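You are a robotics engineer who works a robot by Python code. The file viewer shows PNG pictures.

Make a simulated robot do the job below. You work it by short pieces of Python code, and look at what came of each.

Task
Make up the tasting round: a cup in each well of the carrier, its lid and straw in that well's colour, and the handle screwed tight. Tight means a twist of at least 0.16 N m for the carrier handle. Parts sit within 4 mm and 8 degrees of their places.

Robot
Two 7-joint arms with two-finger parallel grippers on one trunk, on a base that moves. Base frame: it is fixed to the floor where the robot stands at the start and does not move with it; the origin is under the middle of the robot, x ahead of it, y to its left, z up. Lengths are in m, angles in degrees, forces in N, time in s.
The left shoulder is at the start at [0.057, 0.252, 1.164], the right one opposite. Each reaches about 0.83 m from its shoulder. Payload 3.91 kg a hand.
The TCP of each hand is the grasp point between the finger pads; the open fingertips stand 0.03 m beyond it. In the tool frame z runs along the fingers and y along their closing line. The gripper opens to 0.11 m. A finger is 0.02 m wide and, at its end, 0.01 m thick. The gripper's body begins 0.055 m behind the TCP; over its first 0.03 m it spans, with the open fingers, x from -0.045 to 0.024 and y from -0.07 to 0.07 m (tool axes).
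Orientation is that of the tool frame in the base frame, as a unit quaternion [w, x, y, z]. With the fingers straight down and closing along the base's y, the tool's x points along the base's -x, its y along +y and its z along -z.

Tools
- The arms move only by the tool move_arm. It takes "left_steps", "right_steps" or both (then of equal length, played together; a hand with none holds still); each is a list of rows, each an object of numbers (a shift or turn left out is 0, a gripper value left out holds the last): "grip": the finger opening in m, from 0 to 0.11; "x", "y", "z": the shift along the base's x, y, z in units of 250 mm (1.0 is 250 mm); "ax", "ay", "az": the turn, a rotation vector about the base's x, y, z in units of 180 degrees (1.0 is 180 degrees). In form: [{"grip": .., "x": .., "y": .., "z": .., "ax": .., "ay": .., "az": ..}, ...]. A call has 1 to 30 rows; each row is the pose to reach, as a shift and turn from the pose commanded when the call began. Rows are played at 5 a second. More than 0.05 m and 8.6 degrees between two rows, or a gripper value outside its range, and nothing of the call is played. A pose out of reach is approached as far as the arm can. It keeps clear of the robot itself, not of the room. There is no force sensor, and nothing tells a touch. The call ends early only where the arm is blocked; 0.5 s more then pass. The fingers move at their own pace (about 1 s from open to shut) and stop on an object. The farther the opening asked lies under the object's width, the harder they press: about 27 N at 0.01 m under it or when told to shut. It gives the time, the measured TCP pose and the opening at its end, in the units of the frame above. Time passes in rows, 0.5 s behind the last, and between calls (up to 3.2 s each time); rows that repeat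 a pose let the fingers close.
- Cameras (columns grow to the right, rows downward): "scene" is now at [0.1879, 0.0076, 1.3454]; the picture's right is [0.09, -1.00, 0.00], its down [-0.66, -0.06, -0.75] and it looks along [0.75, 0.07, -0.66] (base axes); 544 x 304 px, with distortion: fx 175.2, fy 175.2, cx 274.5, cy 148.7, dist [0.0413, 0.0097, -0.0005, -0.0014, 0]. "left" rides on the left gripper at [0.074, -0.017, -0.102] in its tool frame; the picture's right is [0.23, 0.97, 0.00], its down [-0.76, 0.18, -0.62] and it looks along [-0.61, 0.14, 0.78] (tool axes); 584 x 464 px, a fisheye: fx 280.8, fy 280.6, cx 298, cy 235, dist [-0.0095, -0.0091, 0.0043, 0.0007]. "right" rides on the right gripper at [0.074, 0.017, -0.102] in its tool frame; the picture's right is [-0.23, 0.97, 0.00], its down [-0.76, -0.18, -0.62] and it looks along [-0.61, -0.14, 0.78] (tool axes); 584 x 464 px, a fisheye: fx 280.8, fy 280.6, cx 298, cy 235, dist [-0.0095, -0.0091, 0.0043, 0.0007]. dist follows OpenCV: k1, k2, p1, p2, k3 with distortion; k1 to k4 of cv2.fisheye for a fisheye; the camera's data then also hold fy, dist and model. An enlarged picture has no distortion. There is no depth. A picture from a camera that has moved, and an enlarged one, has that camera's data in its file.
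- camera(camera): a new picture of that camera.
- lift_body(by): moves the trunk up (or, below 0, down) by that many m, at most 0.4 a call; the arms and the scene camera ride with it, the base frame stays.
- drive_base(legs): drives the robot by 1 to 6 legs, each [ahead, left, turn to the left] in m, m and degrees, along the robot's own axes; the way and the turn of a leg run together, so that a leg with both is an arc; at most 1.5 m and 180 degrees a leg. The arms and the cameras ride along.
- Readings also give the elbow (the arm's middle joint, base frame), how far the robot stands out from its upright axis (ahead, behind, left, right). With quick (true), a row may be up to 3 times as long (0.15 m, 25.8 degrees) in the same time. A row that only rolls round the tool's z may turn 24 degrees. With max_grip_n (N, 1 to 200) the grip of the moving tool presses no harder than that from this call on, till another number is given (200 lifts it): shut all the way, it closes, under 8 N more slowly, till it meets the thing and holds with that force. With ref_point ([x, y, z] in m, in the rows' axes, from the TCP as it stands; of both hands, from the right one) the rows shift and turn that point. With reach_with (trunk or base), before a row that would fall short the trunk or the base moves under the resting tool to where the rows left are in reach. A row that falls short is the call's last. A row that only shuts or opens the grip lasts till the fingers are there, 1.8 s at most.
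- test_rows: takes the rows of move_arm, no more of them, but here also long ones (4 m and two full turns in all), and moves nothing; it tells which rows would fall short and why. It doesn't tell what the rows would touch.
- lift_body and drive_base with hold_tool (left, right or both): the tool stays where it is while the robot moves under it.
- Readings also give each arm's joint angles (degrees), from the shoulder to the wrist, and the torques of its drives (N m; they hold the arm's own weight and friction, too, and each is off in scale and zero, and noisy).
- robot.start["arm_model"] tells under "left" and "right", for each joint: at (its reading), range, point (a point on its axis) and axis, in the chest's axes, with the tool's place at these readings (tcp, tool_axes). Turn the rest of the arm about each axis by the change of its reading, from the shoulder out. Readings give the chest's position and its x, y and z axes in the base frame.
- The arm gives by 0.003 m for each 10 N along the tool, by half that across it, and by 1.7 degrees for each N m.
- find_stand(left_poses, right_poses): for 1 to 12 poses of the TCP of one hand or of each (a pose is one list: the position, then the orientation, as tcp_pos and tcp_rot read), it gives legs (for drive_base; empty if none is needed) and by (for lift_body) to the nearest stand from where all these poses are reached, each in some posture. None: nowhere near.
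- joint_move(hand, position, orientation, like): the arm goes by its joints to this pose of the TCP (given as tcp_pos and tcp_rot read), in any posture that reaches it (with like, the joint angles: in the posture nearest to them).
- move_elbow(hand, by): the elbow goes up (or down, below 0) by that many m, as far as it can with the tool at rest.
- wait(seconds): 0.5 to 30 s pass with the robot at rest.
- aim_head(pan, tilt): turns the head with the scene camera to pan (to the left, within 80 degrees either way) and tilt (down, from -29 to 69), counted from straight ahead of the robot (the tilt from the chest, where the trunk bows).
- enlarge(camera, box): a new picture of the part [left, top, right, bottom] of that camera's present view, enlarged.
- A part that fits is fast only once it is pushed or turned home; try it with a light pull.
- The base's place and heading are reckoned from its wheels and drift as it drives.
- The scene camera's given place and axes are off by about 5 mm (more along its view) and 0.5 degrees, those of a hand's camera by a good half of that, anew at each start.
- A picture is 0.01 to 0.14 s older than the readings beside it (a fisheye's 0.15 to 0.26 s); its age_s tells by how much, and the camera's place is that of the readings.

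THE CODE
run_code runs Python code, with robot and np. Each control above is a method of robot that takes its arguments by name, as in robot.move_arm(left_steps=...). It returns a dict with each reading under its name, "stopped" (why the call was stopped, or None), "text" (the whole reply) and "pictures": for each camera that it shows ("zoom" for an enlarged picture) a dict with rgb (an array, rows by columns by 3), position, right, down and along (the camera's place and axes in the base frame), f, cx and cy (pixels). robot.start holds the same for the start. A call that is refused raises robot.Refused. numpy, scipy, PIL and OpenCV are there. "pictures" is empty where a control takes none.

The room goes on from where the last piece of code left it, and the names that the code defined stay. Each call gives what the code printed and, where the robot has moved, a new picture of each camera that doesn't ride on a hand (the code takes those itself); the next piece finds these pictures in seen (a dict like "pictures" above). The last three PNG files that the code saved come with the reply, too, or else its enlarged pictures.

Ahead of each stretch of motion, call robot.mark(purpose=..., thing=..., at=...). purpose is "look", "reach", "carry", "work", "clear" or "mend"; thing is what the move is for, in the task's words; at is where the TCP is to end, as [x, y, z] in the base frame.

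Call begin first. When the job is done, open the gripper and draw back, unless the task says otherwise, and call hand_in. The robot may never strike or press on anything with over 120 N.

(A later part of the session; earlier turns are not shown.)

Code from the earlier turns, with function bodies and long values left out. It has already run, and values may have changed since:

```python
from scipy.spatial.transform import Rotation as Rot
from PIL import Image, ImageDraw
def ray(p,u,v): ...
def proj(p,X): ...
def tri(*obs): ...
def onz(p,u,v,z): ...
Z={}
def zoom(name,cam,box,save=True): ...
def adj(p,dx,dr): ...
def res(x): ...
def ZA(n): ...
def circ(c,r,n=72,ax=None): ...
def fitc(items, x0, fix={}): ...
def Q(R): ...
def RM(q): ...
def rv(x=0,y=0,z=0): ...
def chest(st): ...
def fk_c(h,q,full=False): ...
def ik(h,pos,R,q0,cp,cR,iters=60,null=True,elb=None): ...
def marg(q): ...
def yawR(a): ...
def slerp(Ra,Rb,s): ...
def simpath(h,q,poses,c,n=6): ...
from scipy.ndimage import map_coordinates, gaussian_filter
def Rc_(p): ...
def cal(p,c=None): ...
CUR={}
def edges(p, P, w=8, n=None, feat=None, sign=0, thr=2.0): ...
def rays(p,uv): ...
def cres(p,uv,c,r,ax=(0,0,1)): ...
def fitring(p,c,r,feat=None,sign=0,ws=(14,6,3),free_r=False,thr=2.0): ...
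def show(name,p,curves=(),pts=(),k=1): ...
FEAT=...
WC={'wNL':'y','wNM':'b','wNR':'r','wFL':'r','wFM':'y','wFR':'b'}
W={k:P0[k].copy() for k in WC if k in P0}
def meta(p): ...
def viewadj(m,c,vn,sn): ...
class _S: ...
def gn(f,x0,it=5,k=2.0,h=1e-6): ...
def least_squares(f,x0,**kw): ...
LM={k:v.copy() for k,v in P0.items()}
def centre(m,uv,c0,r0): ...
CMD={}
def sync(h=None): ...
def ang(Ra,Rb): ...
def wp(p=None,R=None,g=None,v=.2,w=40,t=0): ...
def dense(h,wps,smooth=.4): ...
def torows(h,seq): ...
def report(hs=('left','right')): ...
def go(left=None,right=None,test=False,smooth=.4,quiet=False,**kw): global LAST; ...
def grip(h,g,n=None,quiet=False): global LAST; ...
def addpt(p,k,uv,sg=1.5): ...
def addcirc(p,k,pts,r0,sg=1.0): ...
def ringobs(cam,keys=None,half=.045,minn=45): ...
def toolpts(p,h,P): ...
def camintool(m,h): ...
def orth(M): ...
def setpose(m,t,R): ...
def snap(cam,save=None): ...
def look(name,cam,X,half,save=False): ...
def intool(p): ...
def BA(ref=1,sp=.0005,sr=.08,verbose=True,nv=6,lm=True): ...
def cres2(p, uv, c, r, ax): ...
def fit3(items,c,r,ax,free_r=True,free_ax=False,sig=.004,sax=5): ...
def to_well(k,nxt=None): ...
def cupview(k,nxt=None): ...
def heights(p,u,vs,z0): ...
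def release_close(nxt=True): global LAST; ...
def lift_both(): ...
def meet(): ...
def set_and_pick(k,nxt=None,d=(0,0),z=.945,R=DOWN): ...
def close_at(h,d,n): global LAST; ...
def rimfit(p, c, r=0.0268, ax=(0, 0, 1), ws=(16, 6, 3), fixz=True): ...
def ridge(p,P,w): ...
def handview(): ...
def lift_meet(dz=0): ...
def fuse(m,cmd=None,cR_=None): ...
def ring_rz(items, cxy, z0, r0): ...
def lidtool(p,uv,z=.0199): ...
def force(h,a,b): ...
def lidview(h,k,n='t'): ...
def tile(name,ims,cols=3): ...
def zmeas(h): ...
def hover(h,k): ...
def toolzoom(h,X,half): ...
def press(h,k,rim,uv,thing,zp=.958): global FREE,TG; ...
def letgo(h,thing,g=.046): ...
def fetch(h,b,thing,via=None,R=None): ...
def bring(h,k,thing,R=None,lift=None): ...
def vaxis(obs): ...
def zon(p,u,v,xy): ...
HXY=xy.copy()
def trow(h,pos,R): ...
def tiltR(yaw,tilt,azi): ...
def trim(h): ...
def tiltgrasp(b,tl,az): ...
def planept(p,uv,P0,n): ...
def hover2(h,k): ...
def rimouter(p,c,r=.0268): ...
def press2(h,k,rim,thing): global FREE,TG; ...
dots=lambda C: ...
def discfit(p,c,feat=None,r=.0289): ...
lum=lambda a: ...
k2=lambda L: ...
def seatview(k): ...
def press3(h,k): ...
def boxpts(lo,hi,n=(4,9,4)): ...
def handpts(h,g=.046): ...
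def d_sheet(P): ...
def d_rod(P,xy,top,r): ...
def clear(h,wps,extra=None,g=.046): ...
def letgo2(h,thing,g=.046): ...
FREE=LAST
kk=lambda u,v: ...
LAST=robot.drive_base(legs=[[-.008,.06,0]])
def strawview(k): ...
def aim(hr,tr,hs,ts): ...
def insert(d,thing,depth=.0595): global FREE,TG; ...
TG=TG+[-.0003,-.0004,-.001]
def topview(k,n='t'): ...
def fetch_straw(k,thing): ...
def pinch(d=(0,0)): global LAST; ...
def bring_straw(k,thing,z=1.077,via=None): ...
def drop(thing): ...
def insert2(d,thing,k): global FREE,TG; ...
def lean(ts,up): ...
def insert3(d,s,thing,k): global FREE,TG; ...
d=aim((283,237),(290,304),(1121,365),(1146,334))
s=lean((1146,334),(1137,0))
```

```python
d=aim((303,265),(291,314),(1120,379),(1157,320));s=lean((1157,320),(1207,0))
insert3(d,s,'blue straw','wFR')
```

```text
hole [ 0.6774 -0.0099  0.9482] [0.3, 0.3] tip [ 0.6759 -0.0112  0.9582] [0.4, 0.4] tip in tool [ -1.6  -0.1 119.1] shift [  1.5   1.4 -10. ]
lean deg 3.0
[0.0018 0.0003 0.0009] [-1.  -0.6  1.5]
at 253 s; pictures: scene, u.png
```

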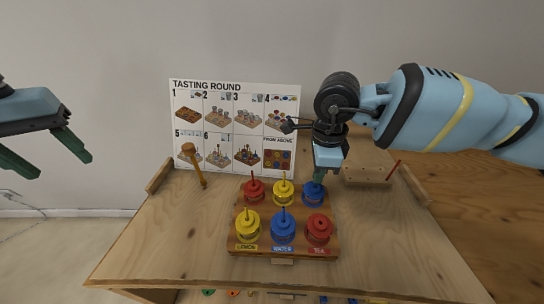

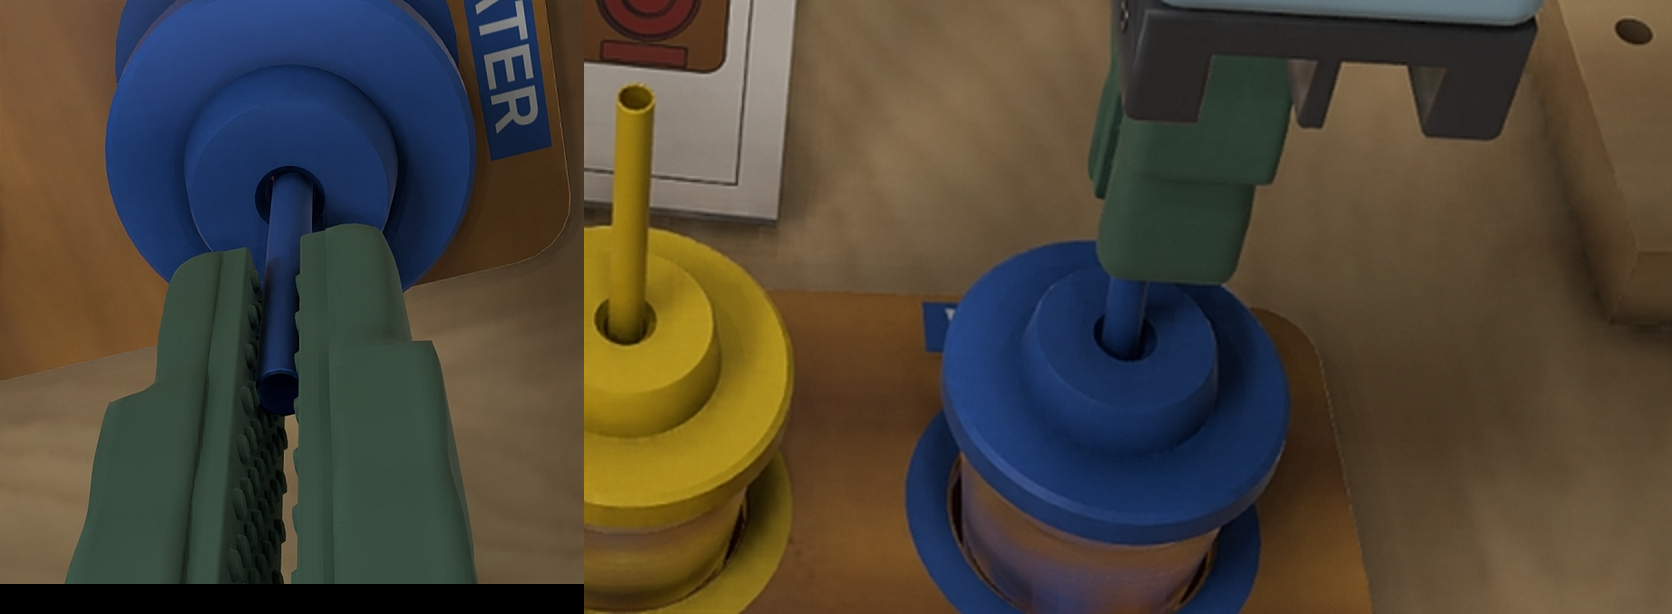

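```python
drop('blue straw');fetch_straw('NR','red straw')
```

```text
trim right [-0.1  0.   0.1] [-0.03  0.    0.01]
at 258 s; pictures: scene, t.png
```

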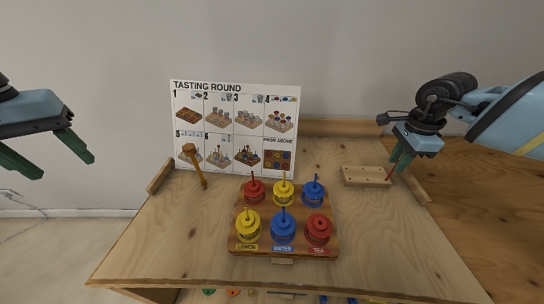

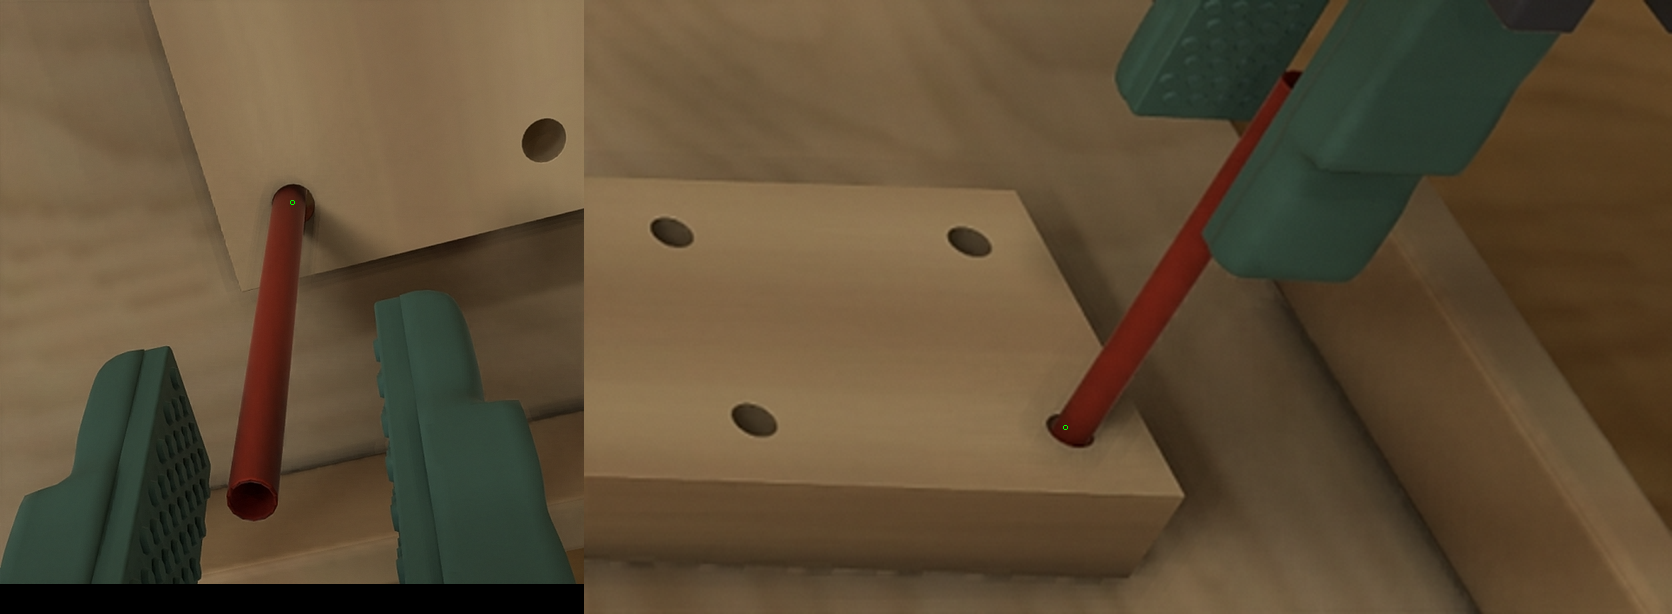

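```python
pinch();bring_straw('wNR','red straw')
```

```text
width 0.005
trim right [-0.1  0.2  0.1] [-0.02  0.    0.01]
at 264 s; pictures: scene, t.png
```

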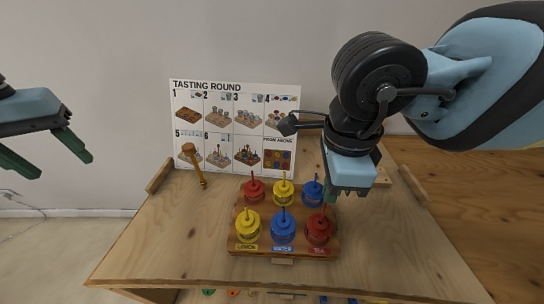

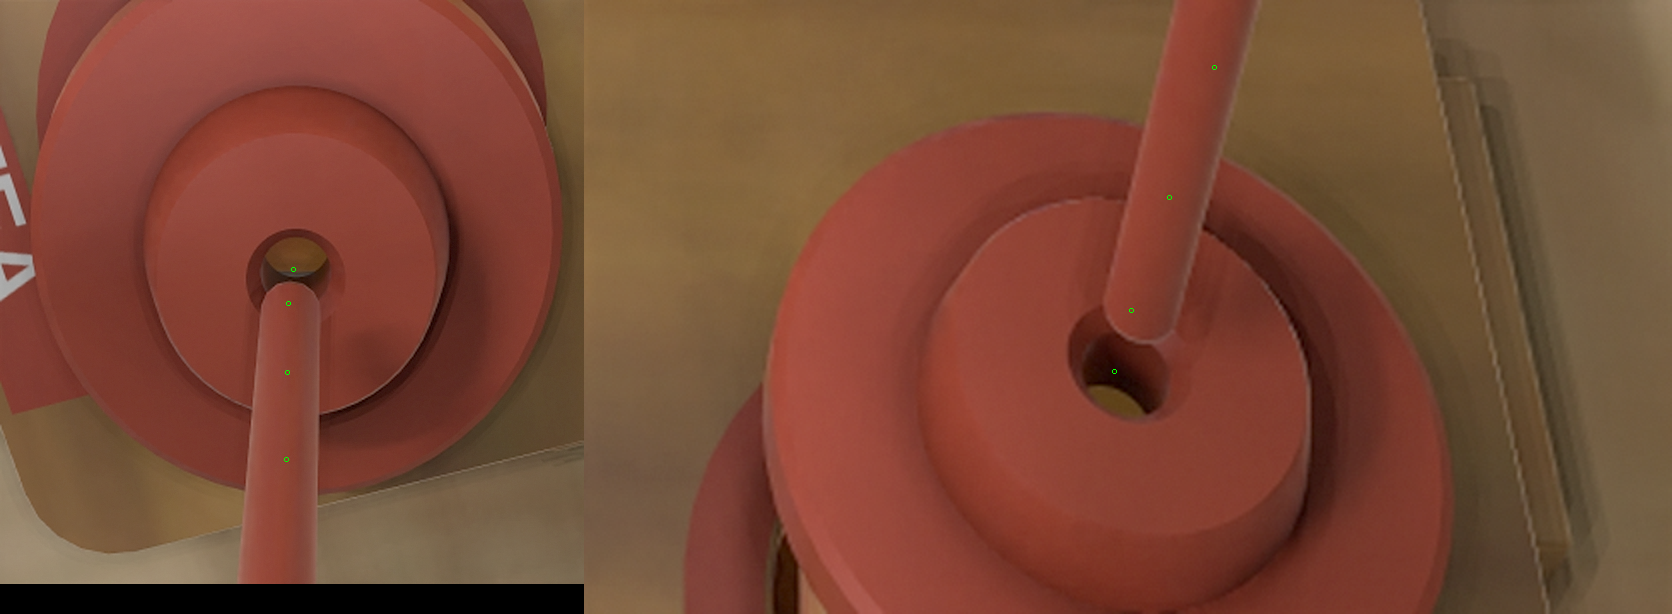

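```python
d=aim((296,277),(290,309),(1128,364),(1140,311));s=lean((1140,311),(1218,0))
insert3(d,s,'red straw','wNR')
```

```text
hole [ 0.5805 -0.0133  0.9485] [0.3, 0.3] tip [ 0.58   -0.0127  0.9587] [0.1, 0.1] tip in tool [ -0.6  -0.  118.6] shift [  0.5  -0.6 -10.2]
lean deg 2.5
[0.0015 0.0011 0.0009] [ 0.6  0.1 -0.3]
at 267 s; pictures: scene, u.png
```

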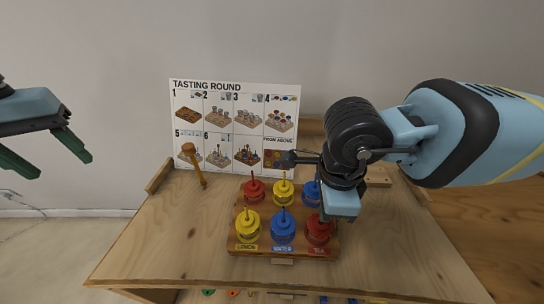

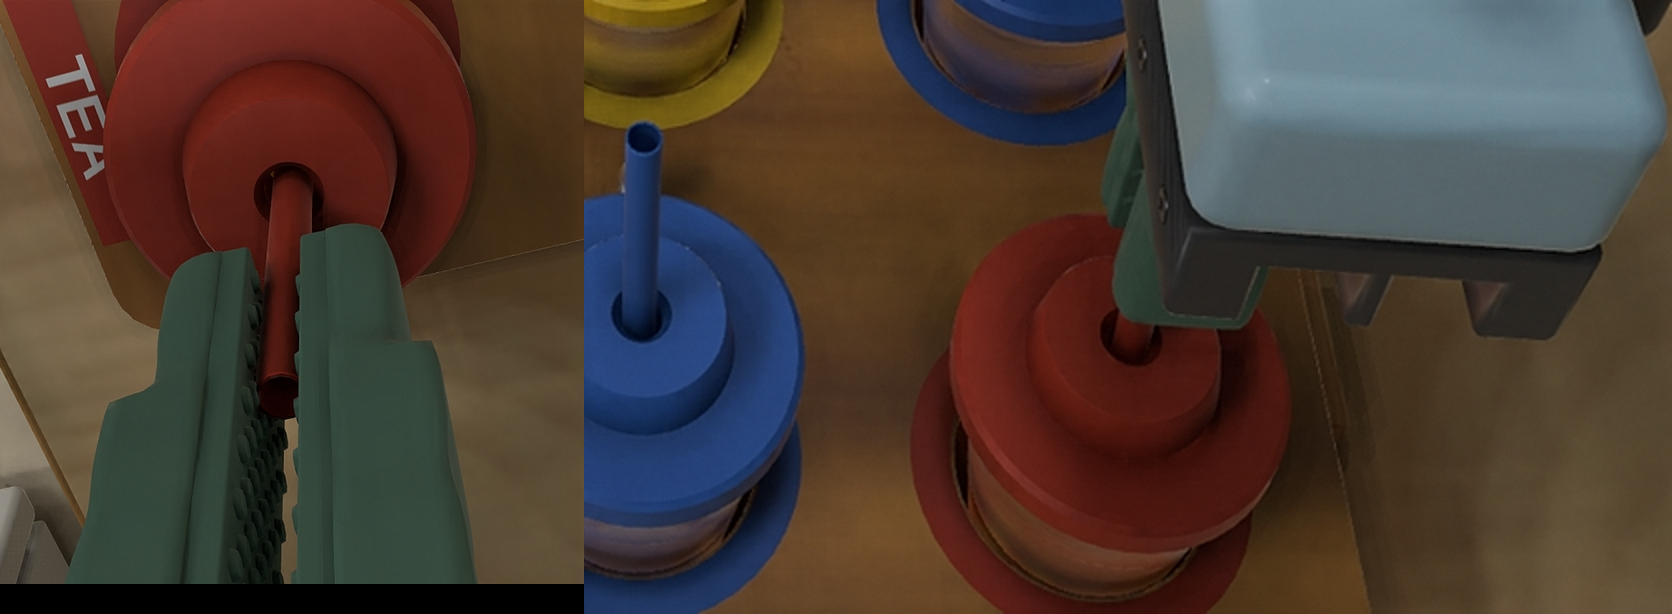

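```python
drop('red straw')
c=CMD['right'][0];Y80=yawR(78)
L=[wp([HXY[0]-.015,HXY[1]+.015,1.09],Y80,.056,v=.15),wp([HXY[0],HXY[1],1.072],v=.06)]
go(left=L+[wp([HXY[0],HXY[1],1.034]),wp([HXY[0],HXY[1],1.135]),wp([.63,.25,1.135]),wp([.626,.071,1.135]),wp([.626,.071,1.07])],test=True)
robot.mark(purpose='reach',thing='handle',at=[float(HXY[0]),float(HXY[1]),1.034])
go(right=[wp([c[0],c[1],1.05],v=.1),wp([c[0],c[1]-.03,1.07],v=.15),wp([.60,-.24,1.10],g=.06,v=.2)],left=L);trim('left')
for c_ in('scene','left'):snap(c_)
tile('t',[show(None,look('Hl','left',np.r_[HXY,1.0],.04)),show(None,look('Hl2','left',np.r_[HXY,.875],.025)),show(None,look('Hs','scene',np.r_[HXY,.95],.1))])
```

```text
24 rows: left hand would fall short: row 22, 23, 24 (row 22: the arm would meet the other arm; short by 0.005 m and 0.0 degrees; the last pose is in reach with the trunk moved by -0.05 m; with reach_with the robot looks for a place from which the rows are in reach)
11 rows
t 270.1 stopped None
left [0.727  0.3351 1.0727] err mm [-0.4  1.7  0.7] deg [ 0.18  0.14 -0.18] w 0.0549 
   q [139.5, 44.9, -110.3, 91.8, 107.7, -87.9, 121.6] tq [19.7, -1.64, 7.35, -1.94, 0.1, -0.06, 0.18] el [0.4877, 0.5268, 1.2636]
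right [ 0.6005 -0.2414  1.1   ] err mm [ 0.5 -1.4  0. ] deg [-0.29 -0.15 -0.26] w 0.0601 
   q [125.1, 62.7, -79.7, 118.4, -75.8, 105.2, -32.0] tq [9.11, -1.42, 8.98, -0.85, -0.08, 0.05, 0.02] el [0.4182, -0.4753, 1.203]
trim left [-0.3  0.3  0.1] [ 0.05  0.06 -0.05]
at 270 s; pictures: scene, t.png
```

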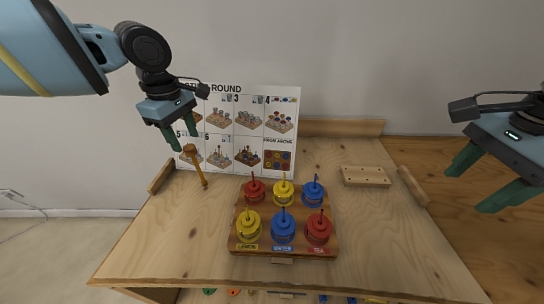

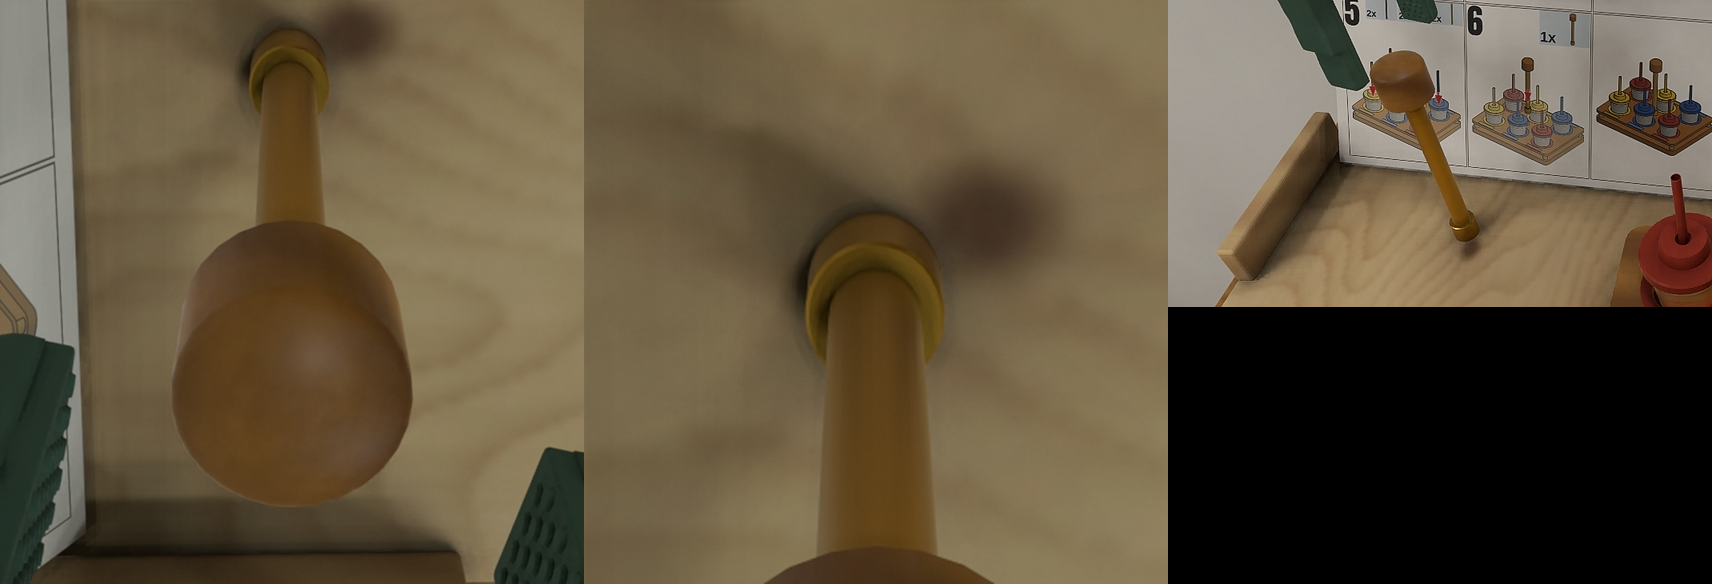

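```python
q=cal(Z['Hl2']);u_=lambda L:[(a-584,b) for a,b in L]
print('socket bottom',fitc([(q,u_([(875,213),(830,230),(920,230),(812,262),(938,262)]))],[.727,.333,.864,.0078],{2:.864}))
sb=fitc([(q,u_([(875,213),(830,230),(920,230),(812,262),(938,262)]))],[.727,.333,.864,.0078],{2:.864})[0]
print('socket top',fitc([(q,u_([(875,241),(805,310),(944,310),(826,262),(924,262),(823,360),(926,360)]))],[.727,.333,.877,.0078],{2:.877}))
q=cal(Z['Hl'])
print('knob bottom',fitc([(q,[(292,221),(230,238),(355,238),(195,280),(392,280)])],[.727,.333,1.0,.016],{2:1.0}))
print('knob top',fitc([(q,[(172,392),(413,392),(292,507),(208,475),(376,475)])],[.727,.333,1.026,.016],{2:1.026}))
hs=Z['Hs'];print(vaxis([(hs,1463-1168,222),(hs,1418-1168,112),(hs,1402-1168,80),(Z['Hl'],292,390),(Z['Hl'],289,85)]))
```

```text
socket bottom (array([0.7276, 0.3339, 0.864 , 0.0089]), 0.11)
socket top (array([0.7277, 0.3343, 0.877 , 0.0089]), 0.12)
knob bottom (array([0.7273, 0.3356, 1.    , 0.0161]), 0.16)
knob top (array([0.7275, 0.3346, 1.026 , 0.016 ]), 0.11)
(array([0.7276, 0.3334]), array([-0.3,  0.8, -0.5, -0. ,  0. ]))
at 270 s; pictures: none, as the robot has not moved
```

```python
HXY=np.array([.7275,.3343])
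go(left=[wp([HXY[0],HXY[1],1.055],Y80,v=.06),wp([HXY[0],HXY[1],1.034],g=.046,v=.05)]);trim('left')
grip('left',0,10);assert .028<LAST['left_width']<.034
for c_ in('scene','left'):snap(c_)
t,R=CUR['left']['tool']
tile('t',[show(None,look('Hl','left',t+R@[0,0,.05],.035),dots(circ(t+R@[0,0,.17],.0089,12))),show(None,look('Hs','scene',np.r_[HXY,.95],.1))])
```

```text
6 rows
t 271.9 stopped None
left [0.7278 0.3355 1.0339] err mm [ 0.3  1.2 -0.1] deg [0.18 0.14 0.23] w 0.0455 
   q [135.7, 45.5, -111.1, 93.2, 104.8, -84.4, 122.7] tq [18.4, -1.99, 7.28, -1.69, 0.05, 0.0, 0.16] el [0.4938, 0.5318, 1.2499]
trim left [0.1 0.2 0.1] [0.04 0.03 0.05]
t 273.6 stopped None
left [0.7279 0.3354 1.0338] err mm [ 0.3  0.9 -0.3] deg [0.14 0.11 0.19] w 0.0312 
   q [135.7, 45.5, -111.0, 93.2, 104.8, -84.4, 122.7] tq [19.04, -1.53, 6.99, -1.48, 0.07, -0.09, 0.19] el [0.4915, 0.5277, 1.2445]
at 274 s; pictures: scene, t.png
```

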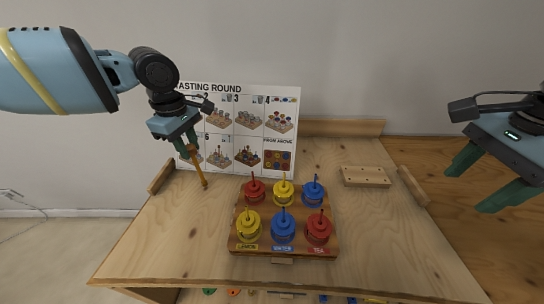

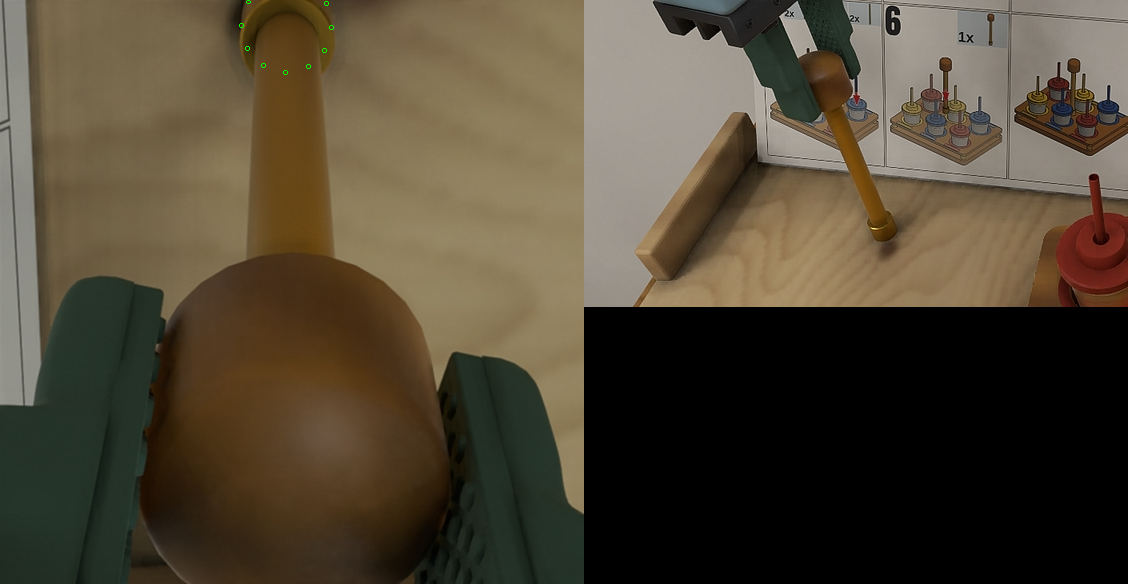

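```python
ST_=LM['stud']+[.0008,.0002,0];c=CMD['left'][0]
robot.mark(purpose='carry',thing='handle',at=[float(ST_[0]),float(ST_[1]),1.075])
go(left=[wp(c+[0,0,.025],v=.06),wp([c[0]-.03,c[1]-.015,1.14],v=.14),wp([.628,.25,1.142],v=.16),wp([ST_[0],.10,1.142],v=.14),wp([ST_[0],ST_[1]+.009,1.115],v=.06)]);trim('left')
def studview(n='t'):
    for c_ in('scene','left'):snap(c_)
    t,R=CUR['left']['tool'];so=t+R@[0,0,.17];mid=(so+ST_)/2
    br=lambda p:dict(p,rgb=(255*(p['rgb']/255.)**.7).astype('uint8'))
    tile(n,[show(None,br(look('kl','left',mid,.024)),[ST_[None]]+dots(circ(so,.0089,12))),show(None,br(look('ks','scene',mid,.028)),[ST_[None]]+dots(circ(so,.0089,12)),k=2)])
studview()
```

```text
19 rows
t 277.7 stopped None
left [0.6281 0.0813 1.1144] err mm [ 1.7  1.5 -0.6] deg [-0.22 -0.18  0.19] w 0.0312 
   q [146.3, 16.0, -103.1, 98.0, 119.9, -83.0, 155.1] tq [17.86, 2.58, 6.69, -3.49, 0.02, 0.01, 0.15] el [0.5317, 0.3748, 1.3271]
trim left [0.3 0.1 0. ] [-0.04 -0.03  0.03]
at 278 s; pictures: scene, t.png
```

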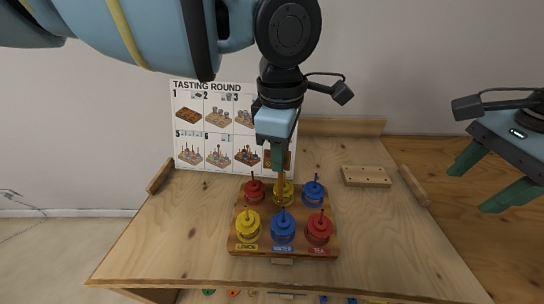

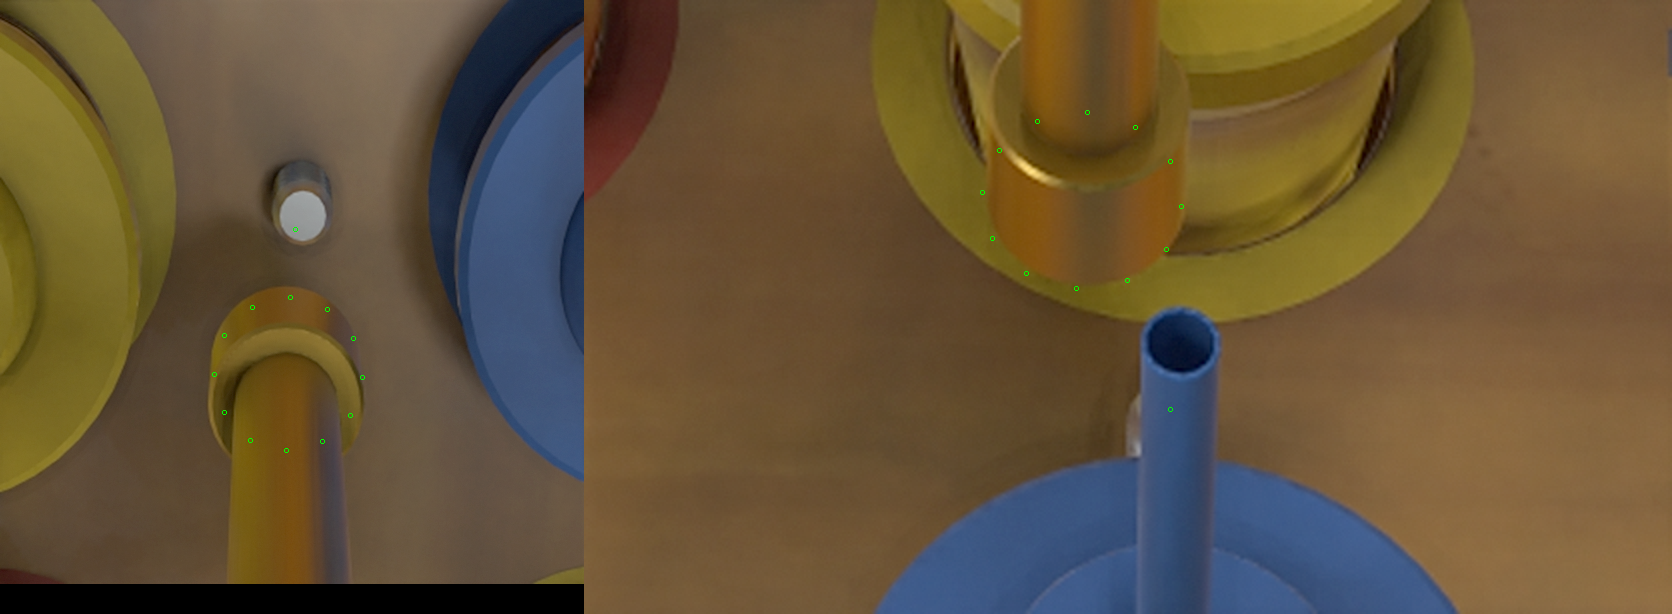

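```python
t,R=CUR['left']['tool'];zs=t[2]-.170;q=cal(Z['kl'])
stud=onz(q,302.5,215.5,.9118);print('stud',stud,'flat r',23.5/q['f']*((stud-q['position'])@q['along']))
sb=fitc([(q,[(287,286),(250,296),(325,296),(224,320),(349,322),(212,352),(360,355)])],[.626,.08,zs,.0089],{2:zs});print('socket bottom',sb)
stp=fitc([(q,[(287,327),(208,402),(364,402),(232,350),(342,350),(226,451),(346,451)])],[.626,.08,zs,.0089],{2:zs+.013});print('socket top',stp)
qs=cal(Z['ks']);print('scene socket',fitc([(qs,k2([(1085,286),(1030,270),(1140,272),(990,215),(1186,210)]))],[.626,.08,zs,.0089],{2:zs}))
o,d=ray(qs,*kk(1127,420));print('scene stud left edge y',(o+d*(.626-o[0])/d[0]))
print('tool',t,'socket in tool',R.T@(sb[0][:3]-t)*1000)
kb=look('kk','left',t+R@[0,0,.015],.03);show('a',intool(kb),dots(circ([0,0,.034],.016,16))+dots(circ([0,0,.008],.016,16)))
```

```text
stud [0.6255 0.0691 0.9118] flat r 0.003044366321446207
socket bottom (array([0.6275, 0.0784, 0.945 , 0.009 ]), 0.1)
socket top (array([0.6274, 0.0793, 0.958 , 0.0088]), 0.23)
scene socket (array([0.6275, 0.0793, 0.945 , 0.0089]), 0.09)
scene stud left edge y [0.626  0.0749 0.91  ]
tool [0.6269 0.08   1.115 ] socket in tool [  1.1471  -0.5499 170.0036]
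at 278 s; pictures: a.png
```

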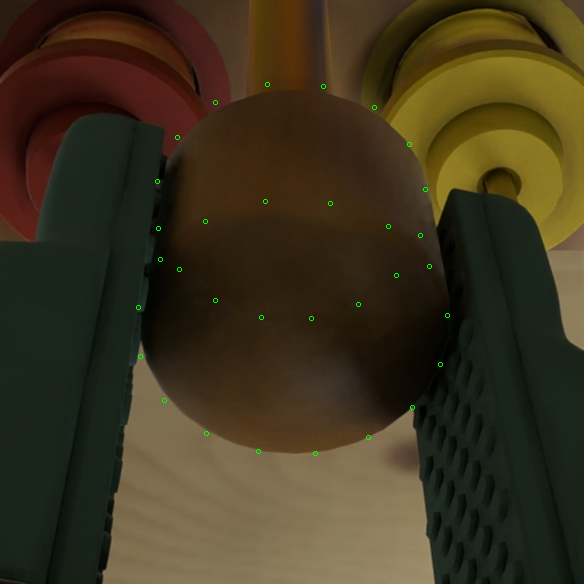

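```python
so_t=np.array([.0011,-.0005,.170]);kn_t=np.array([-.0003,0,.02]);ax=R@(so_t-kn_t);ax/=np.linalg.norm(ax)
Rfix=Rot.from_rotvec(np.cross(ax,[0,0,-1.])).as_matrix();R1=Rfix@CMD['left'][1];print(np.degrees(Rot.from_matrix(Rfix).as_rotvec()))
so_now=CMD['left'][0]+CMD['left'][1]@so_t;AX=so_now[:2]+[-.002,-.009];print(AX)
def hpose(zs,th=0):
    Rr=rv(0,0,th)@R1;return np.r_[AX,zs]-Rr@so_t,Rr
go(left=[wp(hpose(.928)[0],R1,v=.035),wp(hpose(.9165)[0],v=.025)]);FREE=LAST
studview()
```

```text
[0.6864 0.1541 0.    ]
[0.6249 0.0697]
8 rows
t 279.6 stopped None
left [0.6253 0.0706 1.0864] err mm [ 0.2  1.7 -0.1] deg [-0.36 -0.19  0.07] w 0.0312 
   q [143.9, 14.0, -104.4, 98.8, 117.4, -80.3, 157.3] tq [18.27, 2.59, 6.66, -3.03, 0.05, -0.02, 0.17] el [0.5387, 0.3647, 1.3151]
at 280 s; pictures: scene, t.png
```

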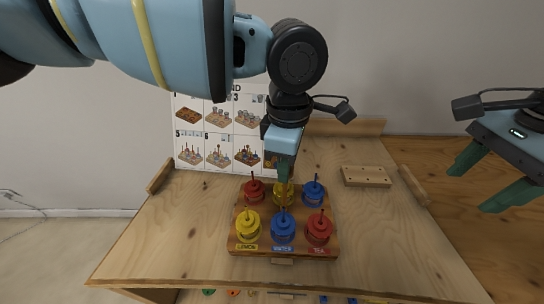

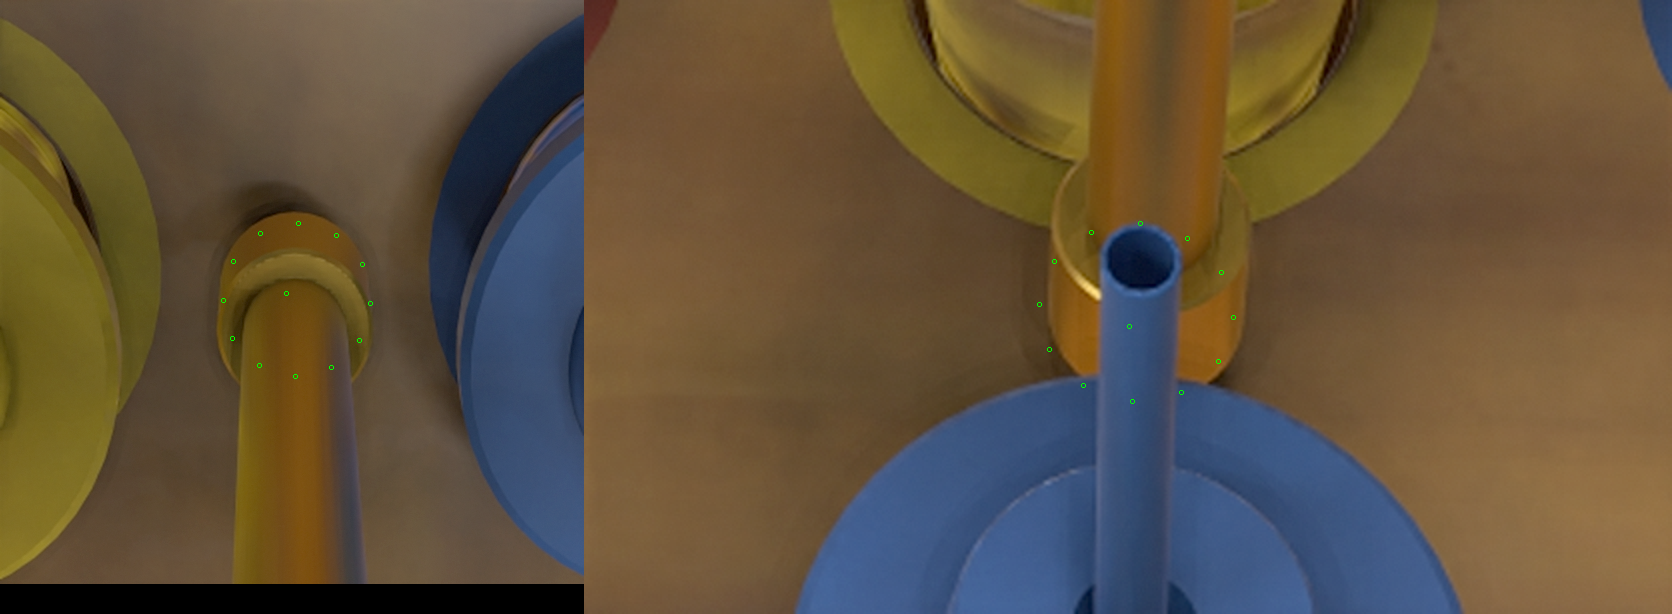

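```python
t,R=CUR['left']['tool'];zs=t[2]-.170
q=cal(Z['kl']);sl=fitc([(q,[(296,211),(260,221),(333,221),(233,245),(358,247),(221,275),(368,280)])],[.626,.07,zs,.0089],{2:zs});print('left socket',sl)
qs=cal(Z['ks']);ss=fitc([(qs,k2([(1049,310),(1246,315),(1060,352),(1075,373),(1215,380),(1235,355)]))],[.626,.07,zs,.0089],{2:zs,3:.0089});print('scene socket',ss)
ims=[]
for c_,sock in(('left',sl[0]),('scene',ss[0])):
    p=look('rr',c_,ST_-[0,0,.01],.075 if c_=='left' else .06);offs=[];pts=[]
    for k in W:
        o=fitring(p,W[k],.0311,feat=FEAT[WC[k]],sign=-1,ws=(7,3),thr=1.5)
        if o is None or len(o[2])<18:continue
        print(c_,k,((o[0]-W[k])*1000).round(1),len(o[2]));pts.append(o[2])
    ims.append(show(None,p,[],pts,k=1 if c_=='left' else 2))
tile('t',ims);print('mid of rings',(W['wNM']+W['wFM'])/2,LM['stud'])
```

```text
left socket (array([0.6255, 0.0689, 0.9166, 0.0089]), 0.11)
scene socket (array([0.625 , 0.0693, 0.9166, 0.0089]), 0.18)
left wNL [-0.2  0.2  0. ] 37
left wNM [-0.5  0.2  0. ] 48
left wFL [-0.1  0.3  0. ] 36
left wFM [-0.1 -0.1  0. ] 50
left wFR [-0.2 -0.4  0. ] 21
left wNR [-0.6 -0.4  0. ] 22
scene wNM [-0.9  0.   0. ] 19
scene wFL [0.5 0.3 0. ] 58
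scene wFM [0.2 0.2 0. ] 51
scene wFR [0.3 0.1 0. ] 59
mid of rings [0.6257 0.0708 0.8988] [0.6256 0.0706 0.9117]
at 280 s; pictures: t.png
```

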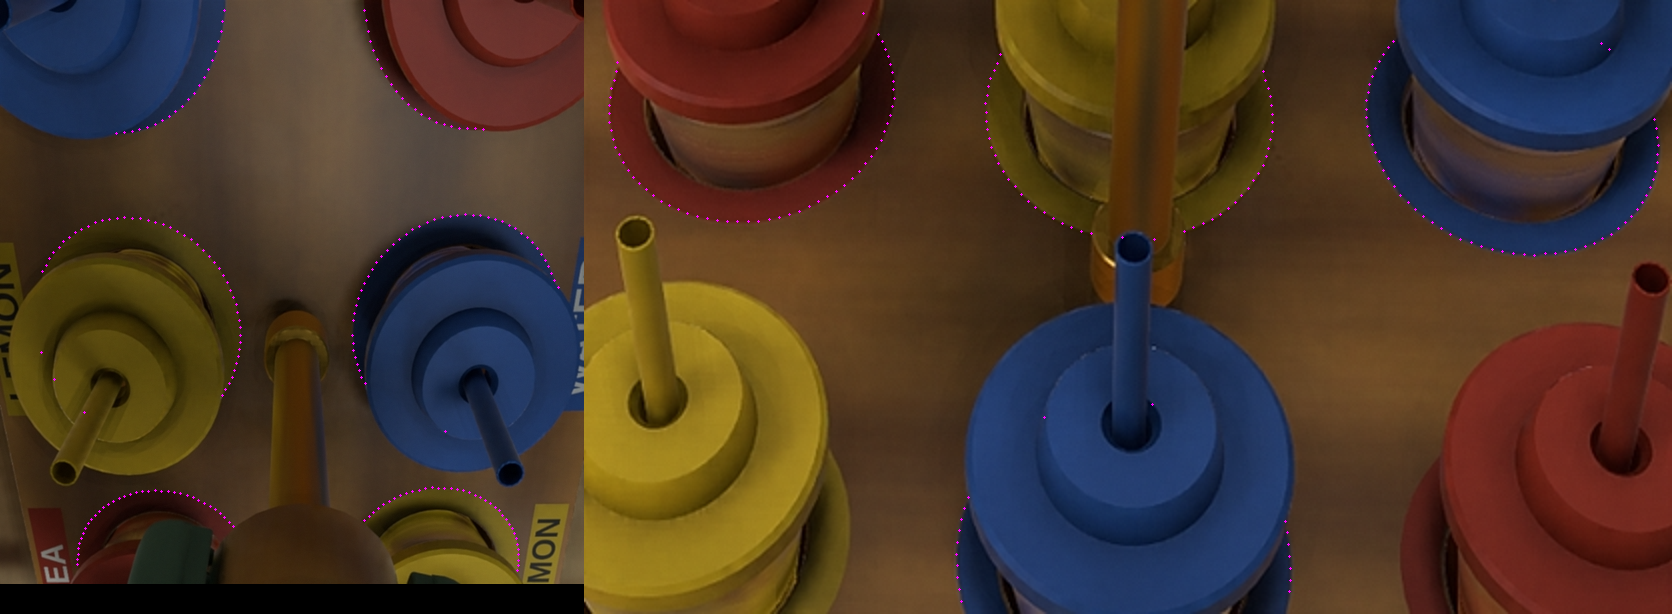

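```python
AX=AX+[.0001,.0015]
robot.mark(purpose='work',thing='handle',at=[float(v) for v in hpose(.899)[0]])
go(left=[wp(hpose(.915)[0],v=.01),wp(hpose(.9045)[0],v=.015)],quiet=True)
def hstat():
    z=np.mean(zmeas('left'))-.170;print('socket z %.4f cmd %.4f'%(z,CMD['left'][0][2]-.170),'F',force('left',FREE,LAST).round(1),'t7',LAST['left_joint torques'][6],'q7',LAST['left_joint angles'][6],'w',LAST['left_width'],
      'err',((np.array(LAST['left_tcp_pos'])-CMD['left'][0])*1000).round(1),np.degrees(Rot.from_matrix(RM(LAST['left_tcp_rot'])@CMD['left'][1].T).as_rotvec()).round(2));return z
hstat();studview()
```

```text
socket z 0.9053 cmd 0.9045 F [0.5 0.3 2.7] t7 0.16 q7 157.8 w 0.0311 err [ 0.1  0.9 -0.2] [ 0.21 -0.17  0.07]
at 282 s; pictures: scene, t.png
```

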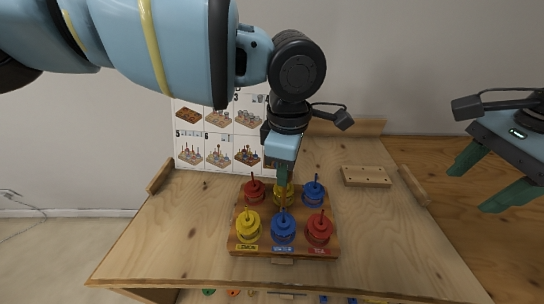

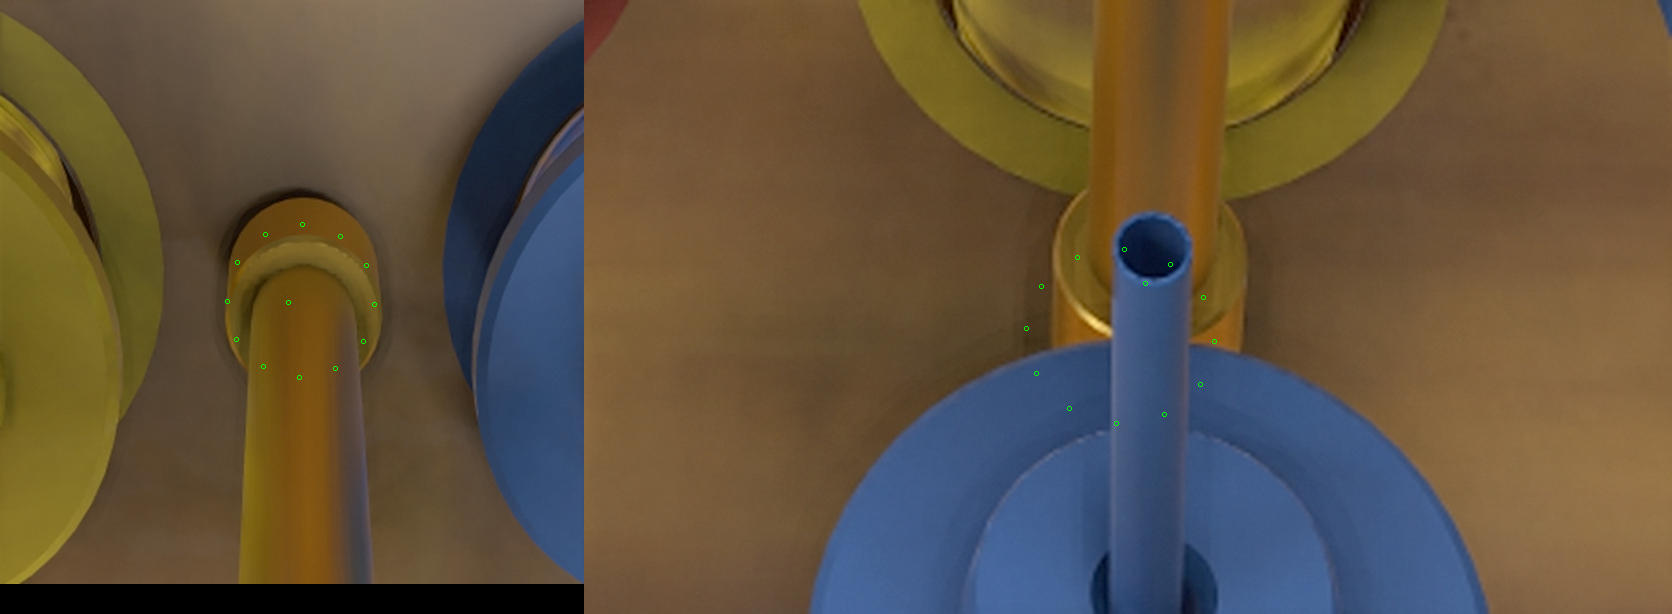

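```python
HC=CMD['left'][0][:2].copy();YAW=78
def turn(dyaw,zs,w=40,**kw):
    global YAW
    n=int(np.ceil(abs(dyaw)/60));z0=CMD['left'][0][2];wps=[]
    for i in range(1,n+1):wps.append(wp(np.r_[HC,z0+(zs+.170-z0)*i/n],yawR(YAW+dyaw*i/n),w=w))
    go(left=wps,quiet=True,**kw);YAW+=dyaw;print('yaw',YAW,end=' ');return hstat()
go(left=[wp(np.r_[HC,.9025+.170],yawR(78),v=.01)],smooth=.2,quiet=True);hstat()
turn(-90,.9015);studview()
```

```text
socket z 0.9051 cmd 0.9025 F [0.4 0.4 6.8] t7 0.2 q7 158.0 w 0.0312 err [-0.7  1.5  2.5] [-0.18 -0.14  0.39]
yaw -12 socket z 0.9008 cmd 0.9015 F [ 0.9 -0.4 -4. ] t7 0.13 q7 71.2 w 0.0311 err [ 0.9  1.1 -0.9] [-0.1   0.13  0.07]
at 286 s; pictures: scene, t.png
```

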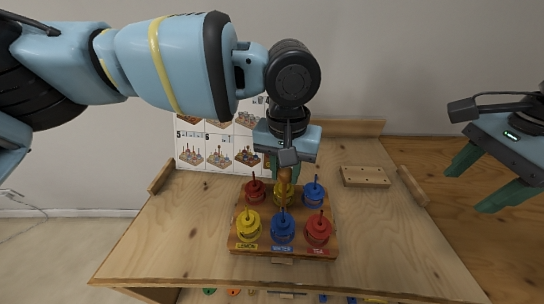

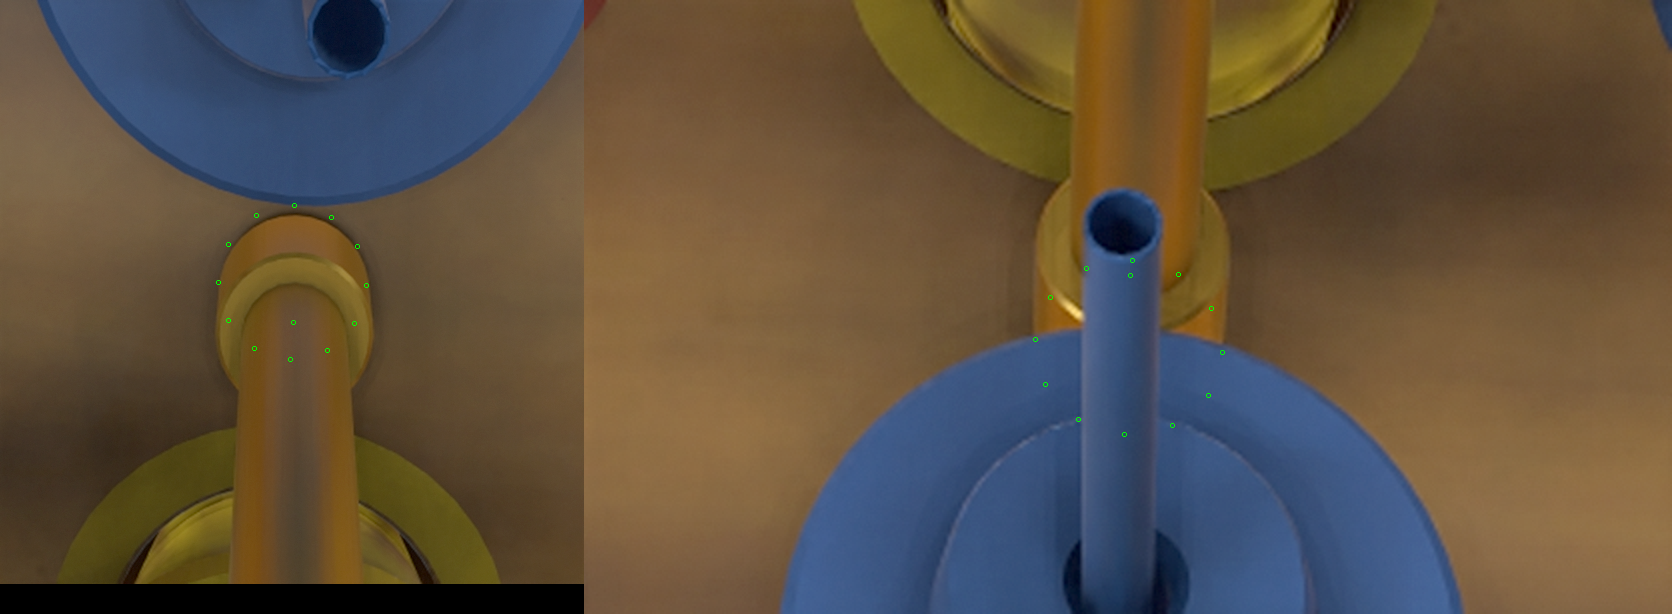

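```python
kb0=kb
def knobview():
    snap('left');snap('scene');t,R=CUR['left']['tool'];p=look('kk','left',t+R@[0,0,.015],.03)
    br=lambda p:dict(p,rgb=(255*(p['rgb']/255.)**.6).astype('uint8'))
    tile('t',[show(None,br(intool(kb0)),dots(circ([0,0,.034],.016,16))),show(None,br(intool(p)),dots(circ([0,0,.034],.016,16))),show(None,look('ks2','scene',np.r_[HC,.93],.04))])
knobview()
qs=cal(Z['ks']);print('socket top z',zon(Z['ks'],*kk(1133,338),HC-[.0089,0]))
print(LAST['left_joint torques'],FREE['left_joint torques'])
```

```text
socket top z 0.9185516562539006
[19.77, 2.45, 8.34, -2.33, 0.04, -0.16, 0.13] [18.27, 2.59, 6.66, -3.03, 0.05, -0.02, 0.17]
at 286 s; pictures: t.png
```

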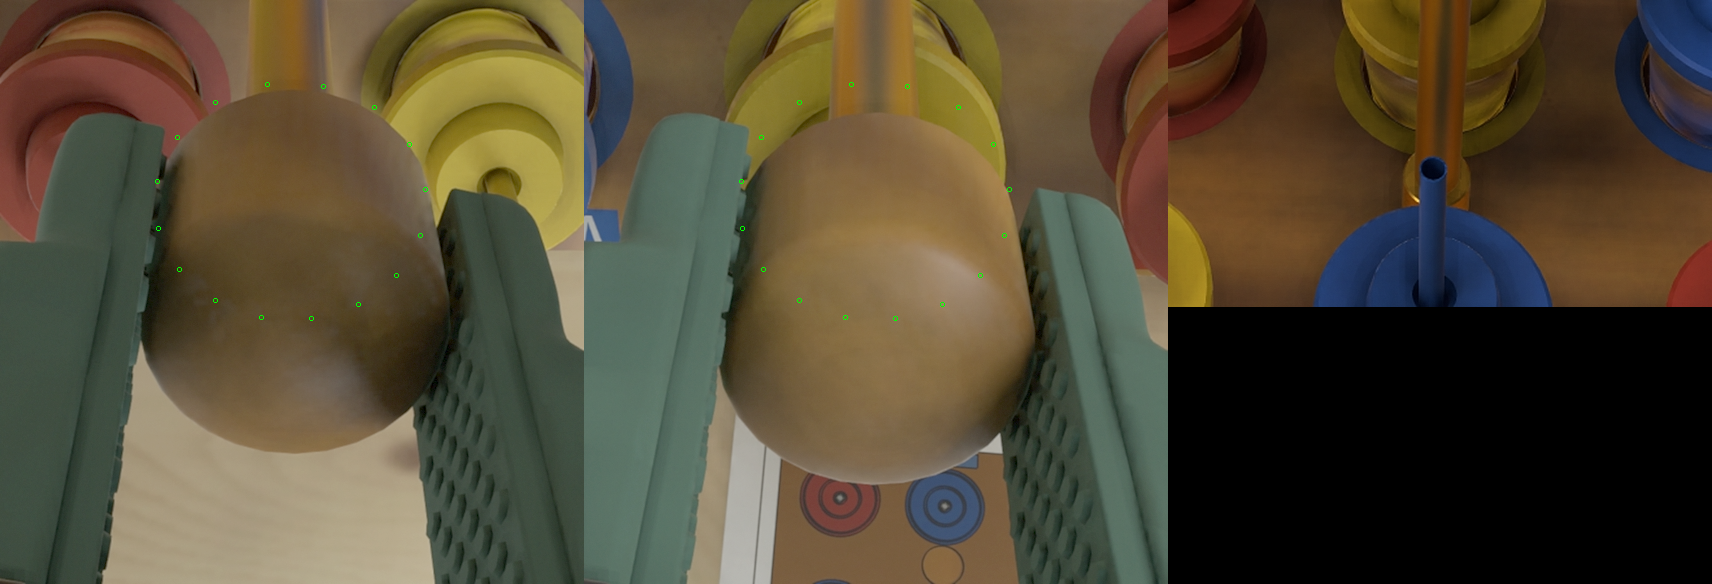

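```python
def hp(p,s=12,g=14):
    a=p['rgb'].astype(float).sum(2);a=gaussian_filter(a,1.5);b=gaussian_filter(a,s);return Image.fromarray(np.clip(128+g*100*(a-b)/(b+10),0,255).astype('uint8')).convert('RGB')
kb1=Z['kk'];tile('t',[hp(Z['Hl']),hp(kb0),hp(kb1)])
```

```text
at 286 s; pictures: t.png
```

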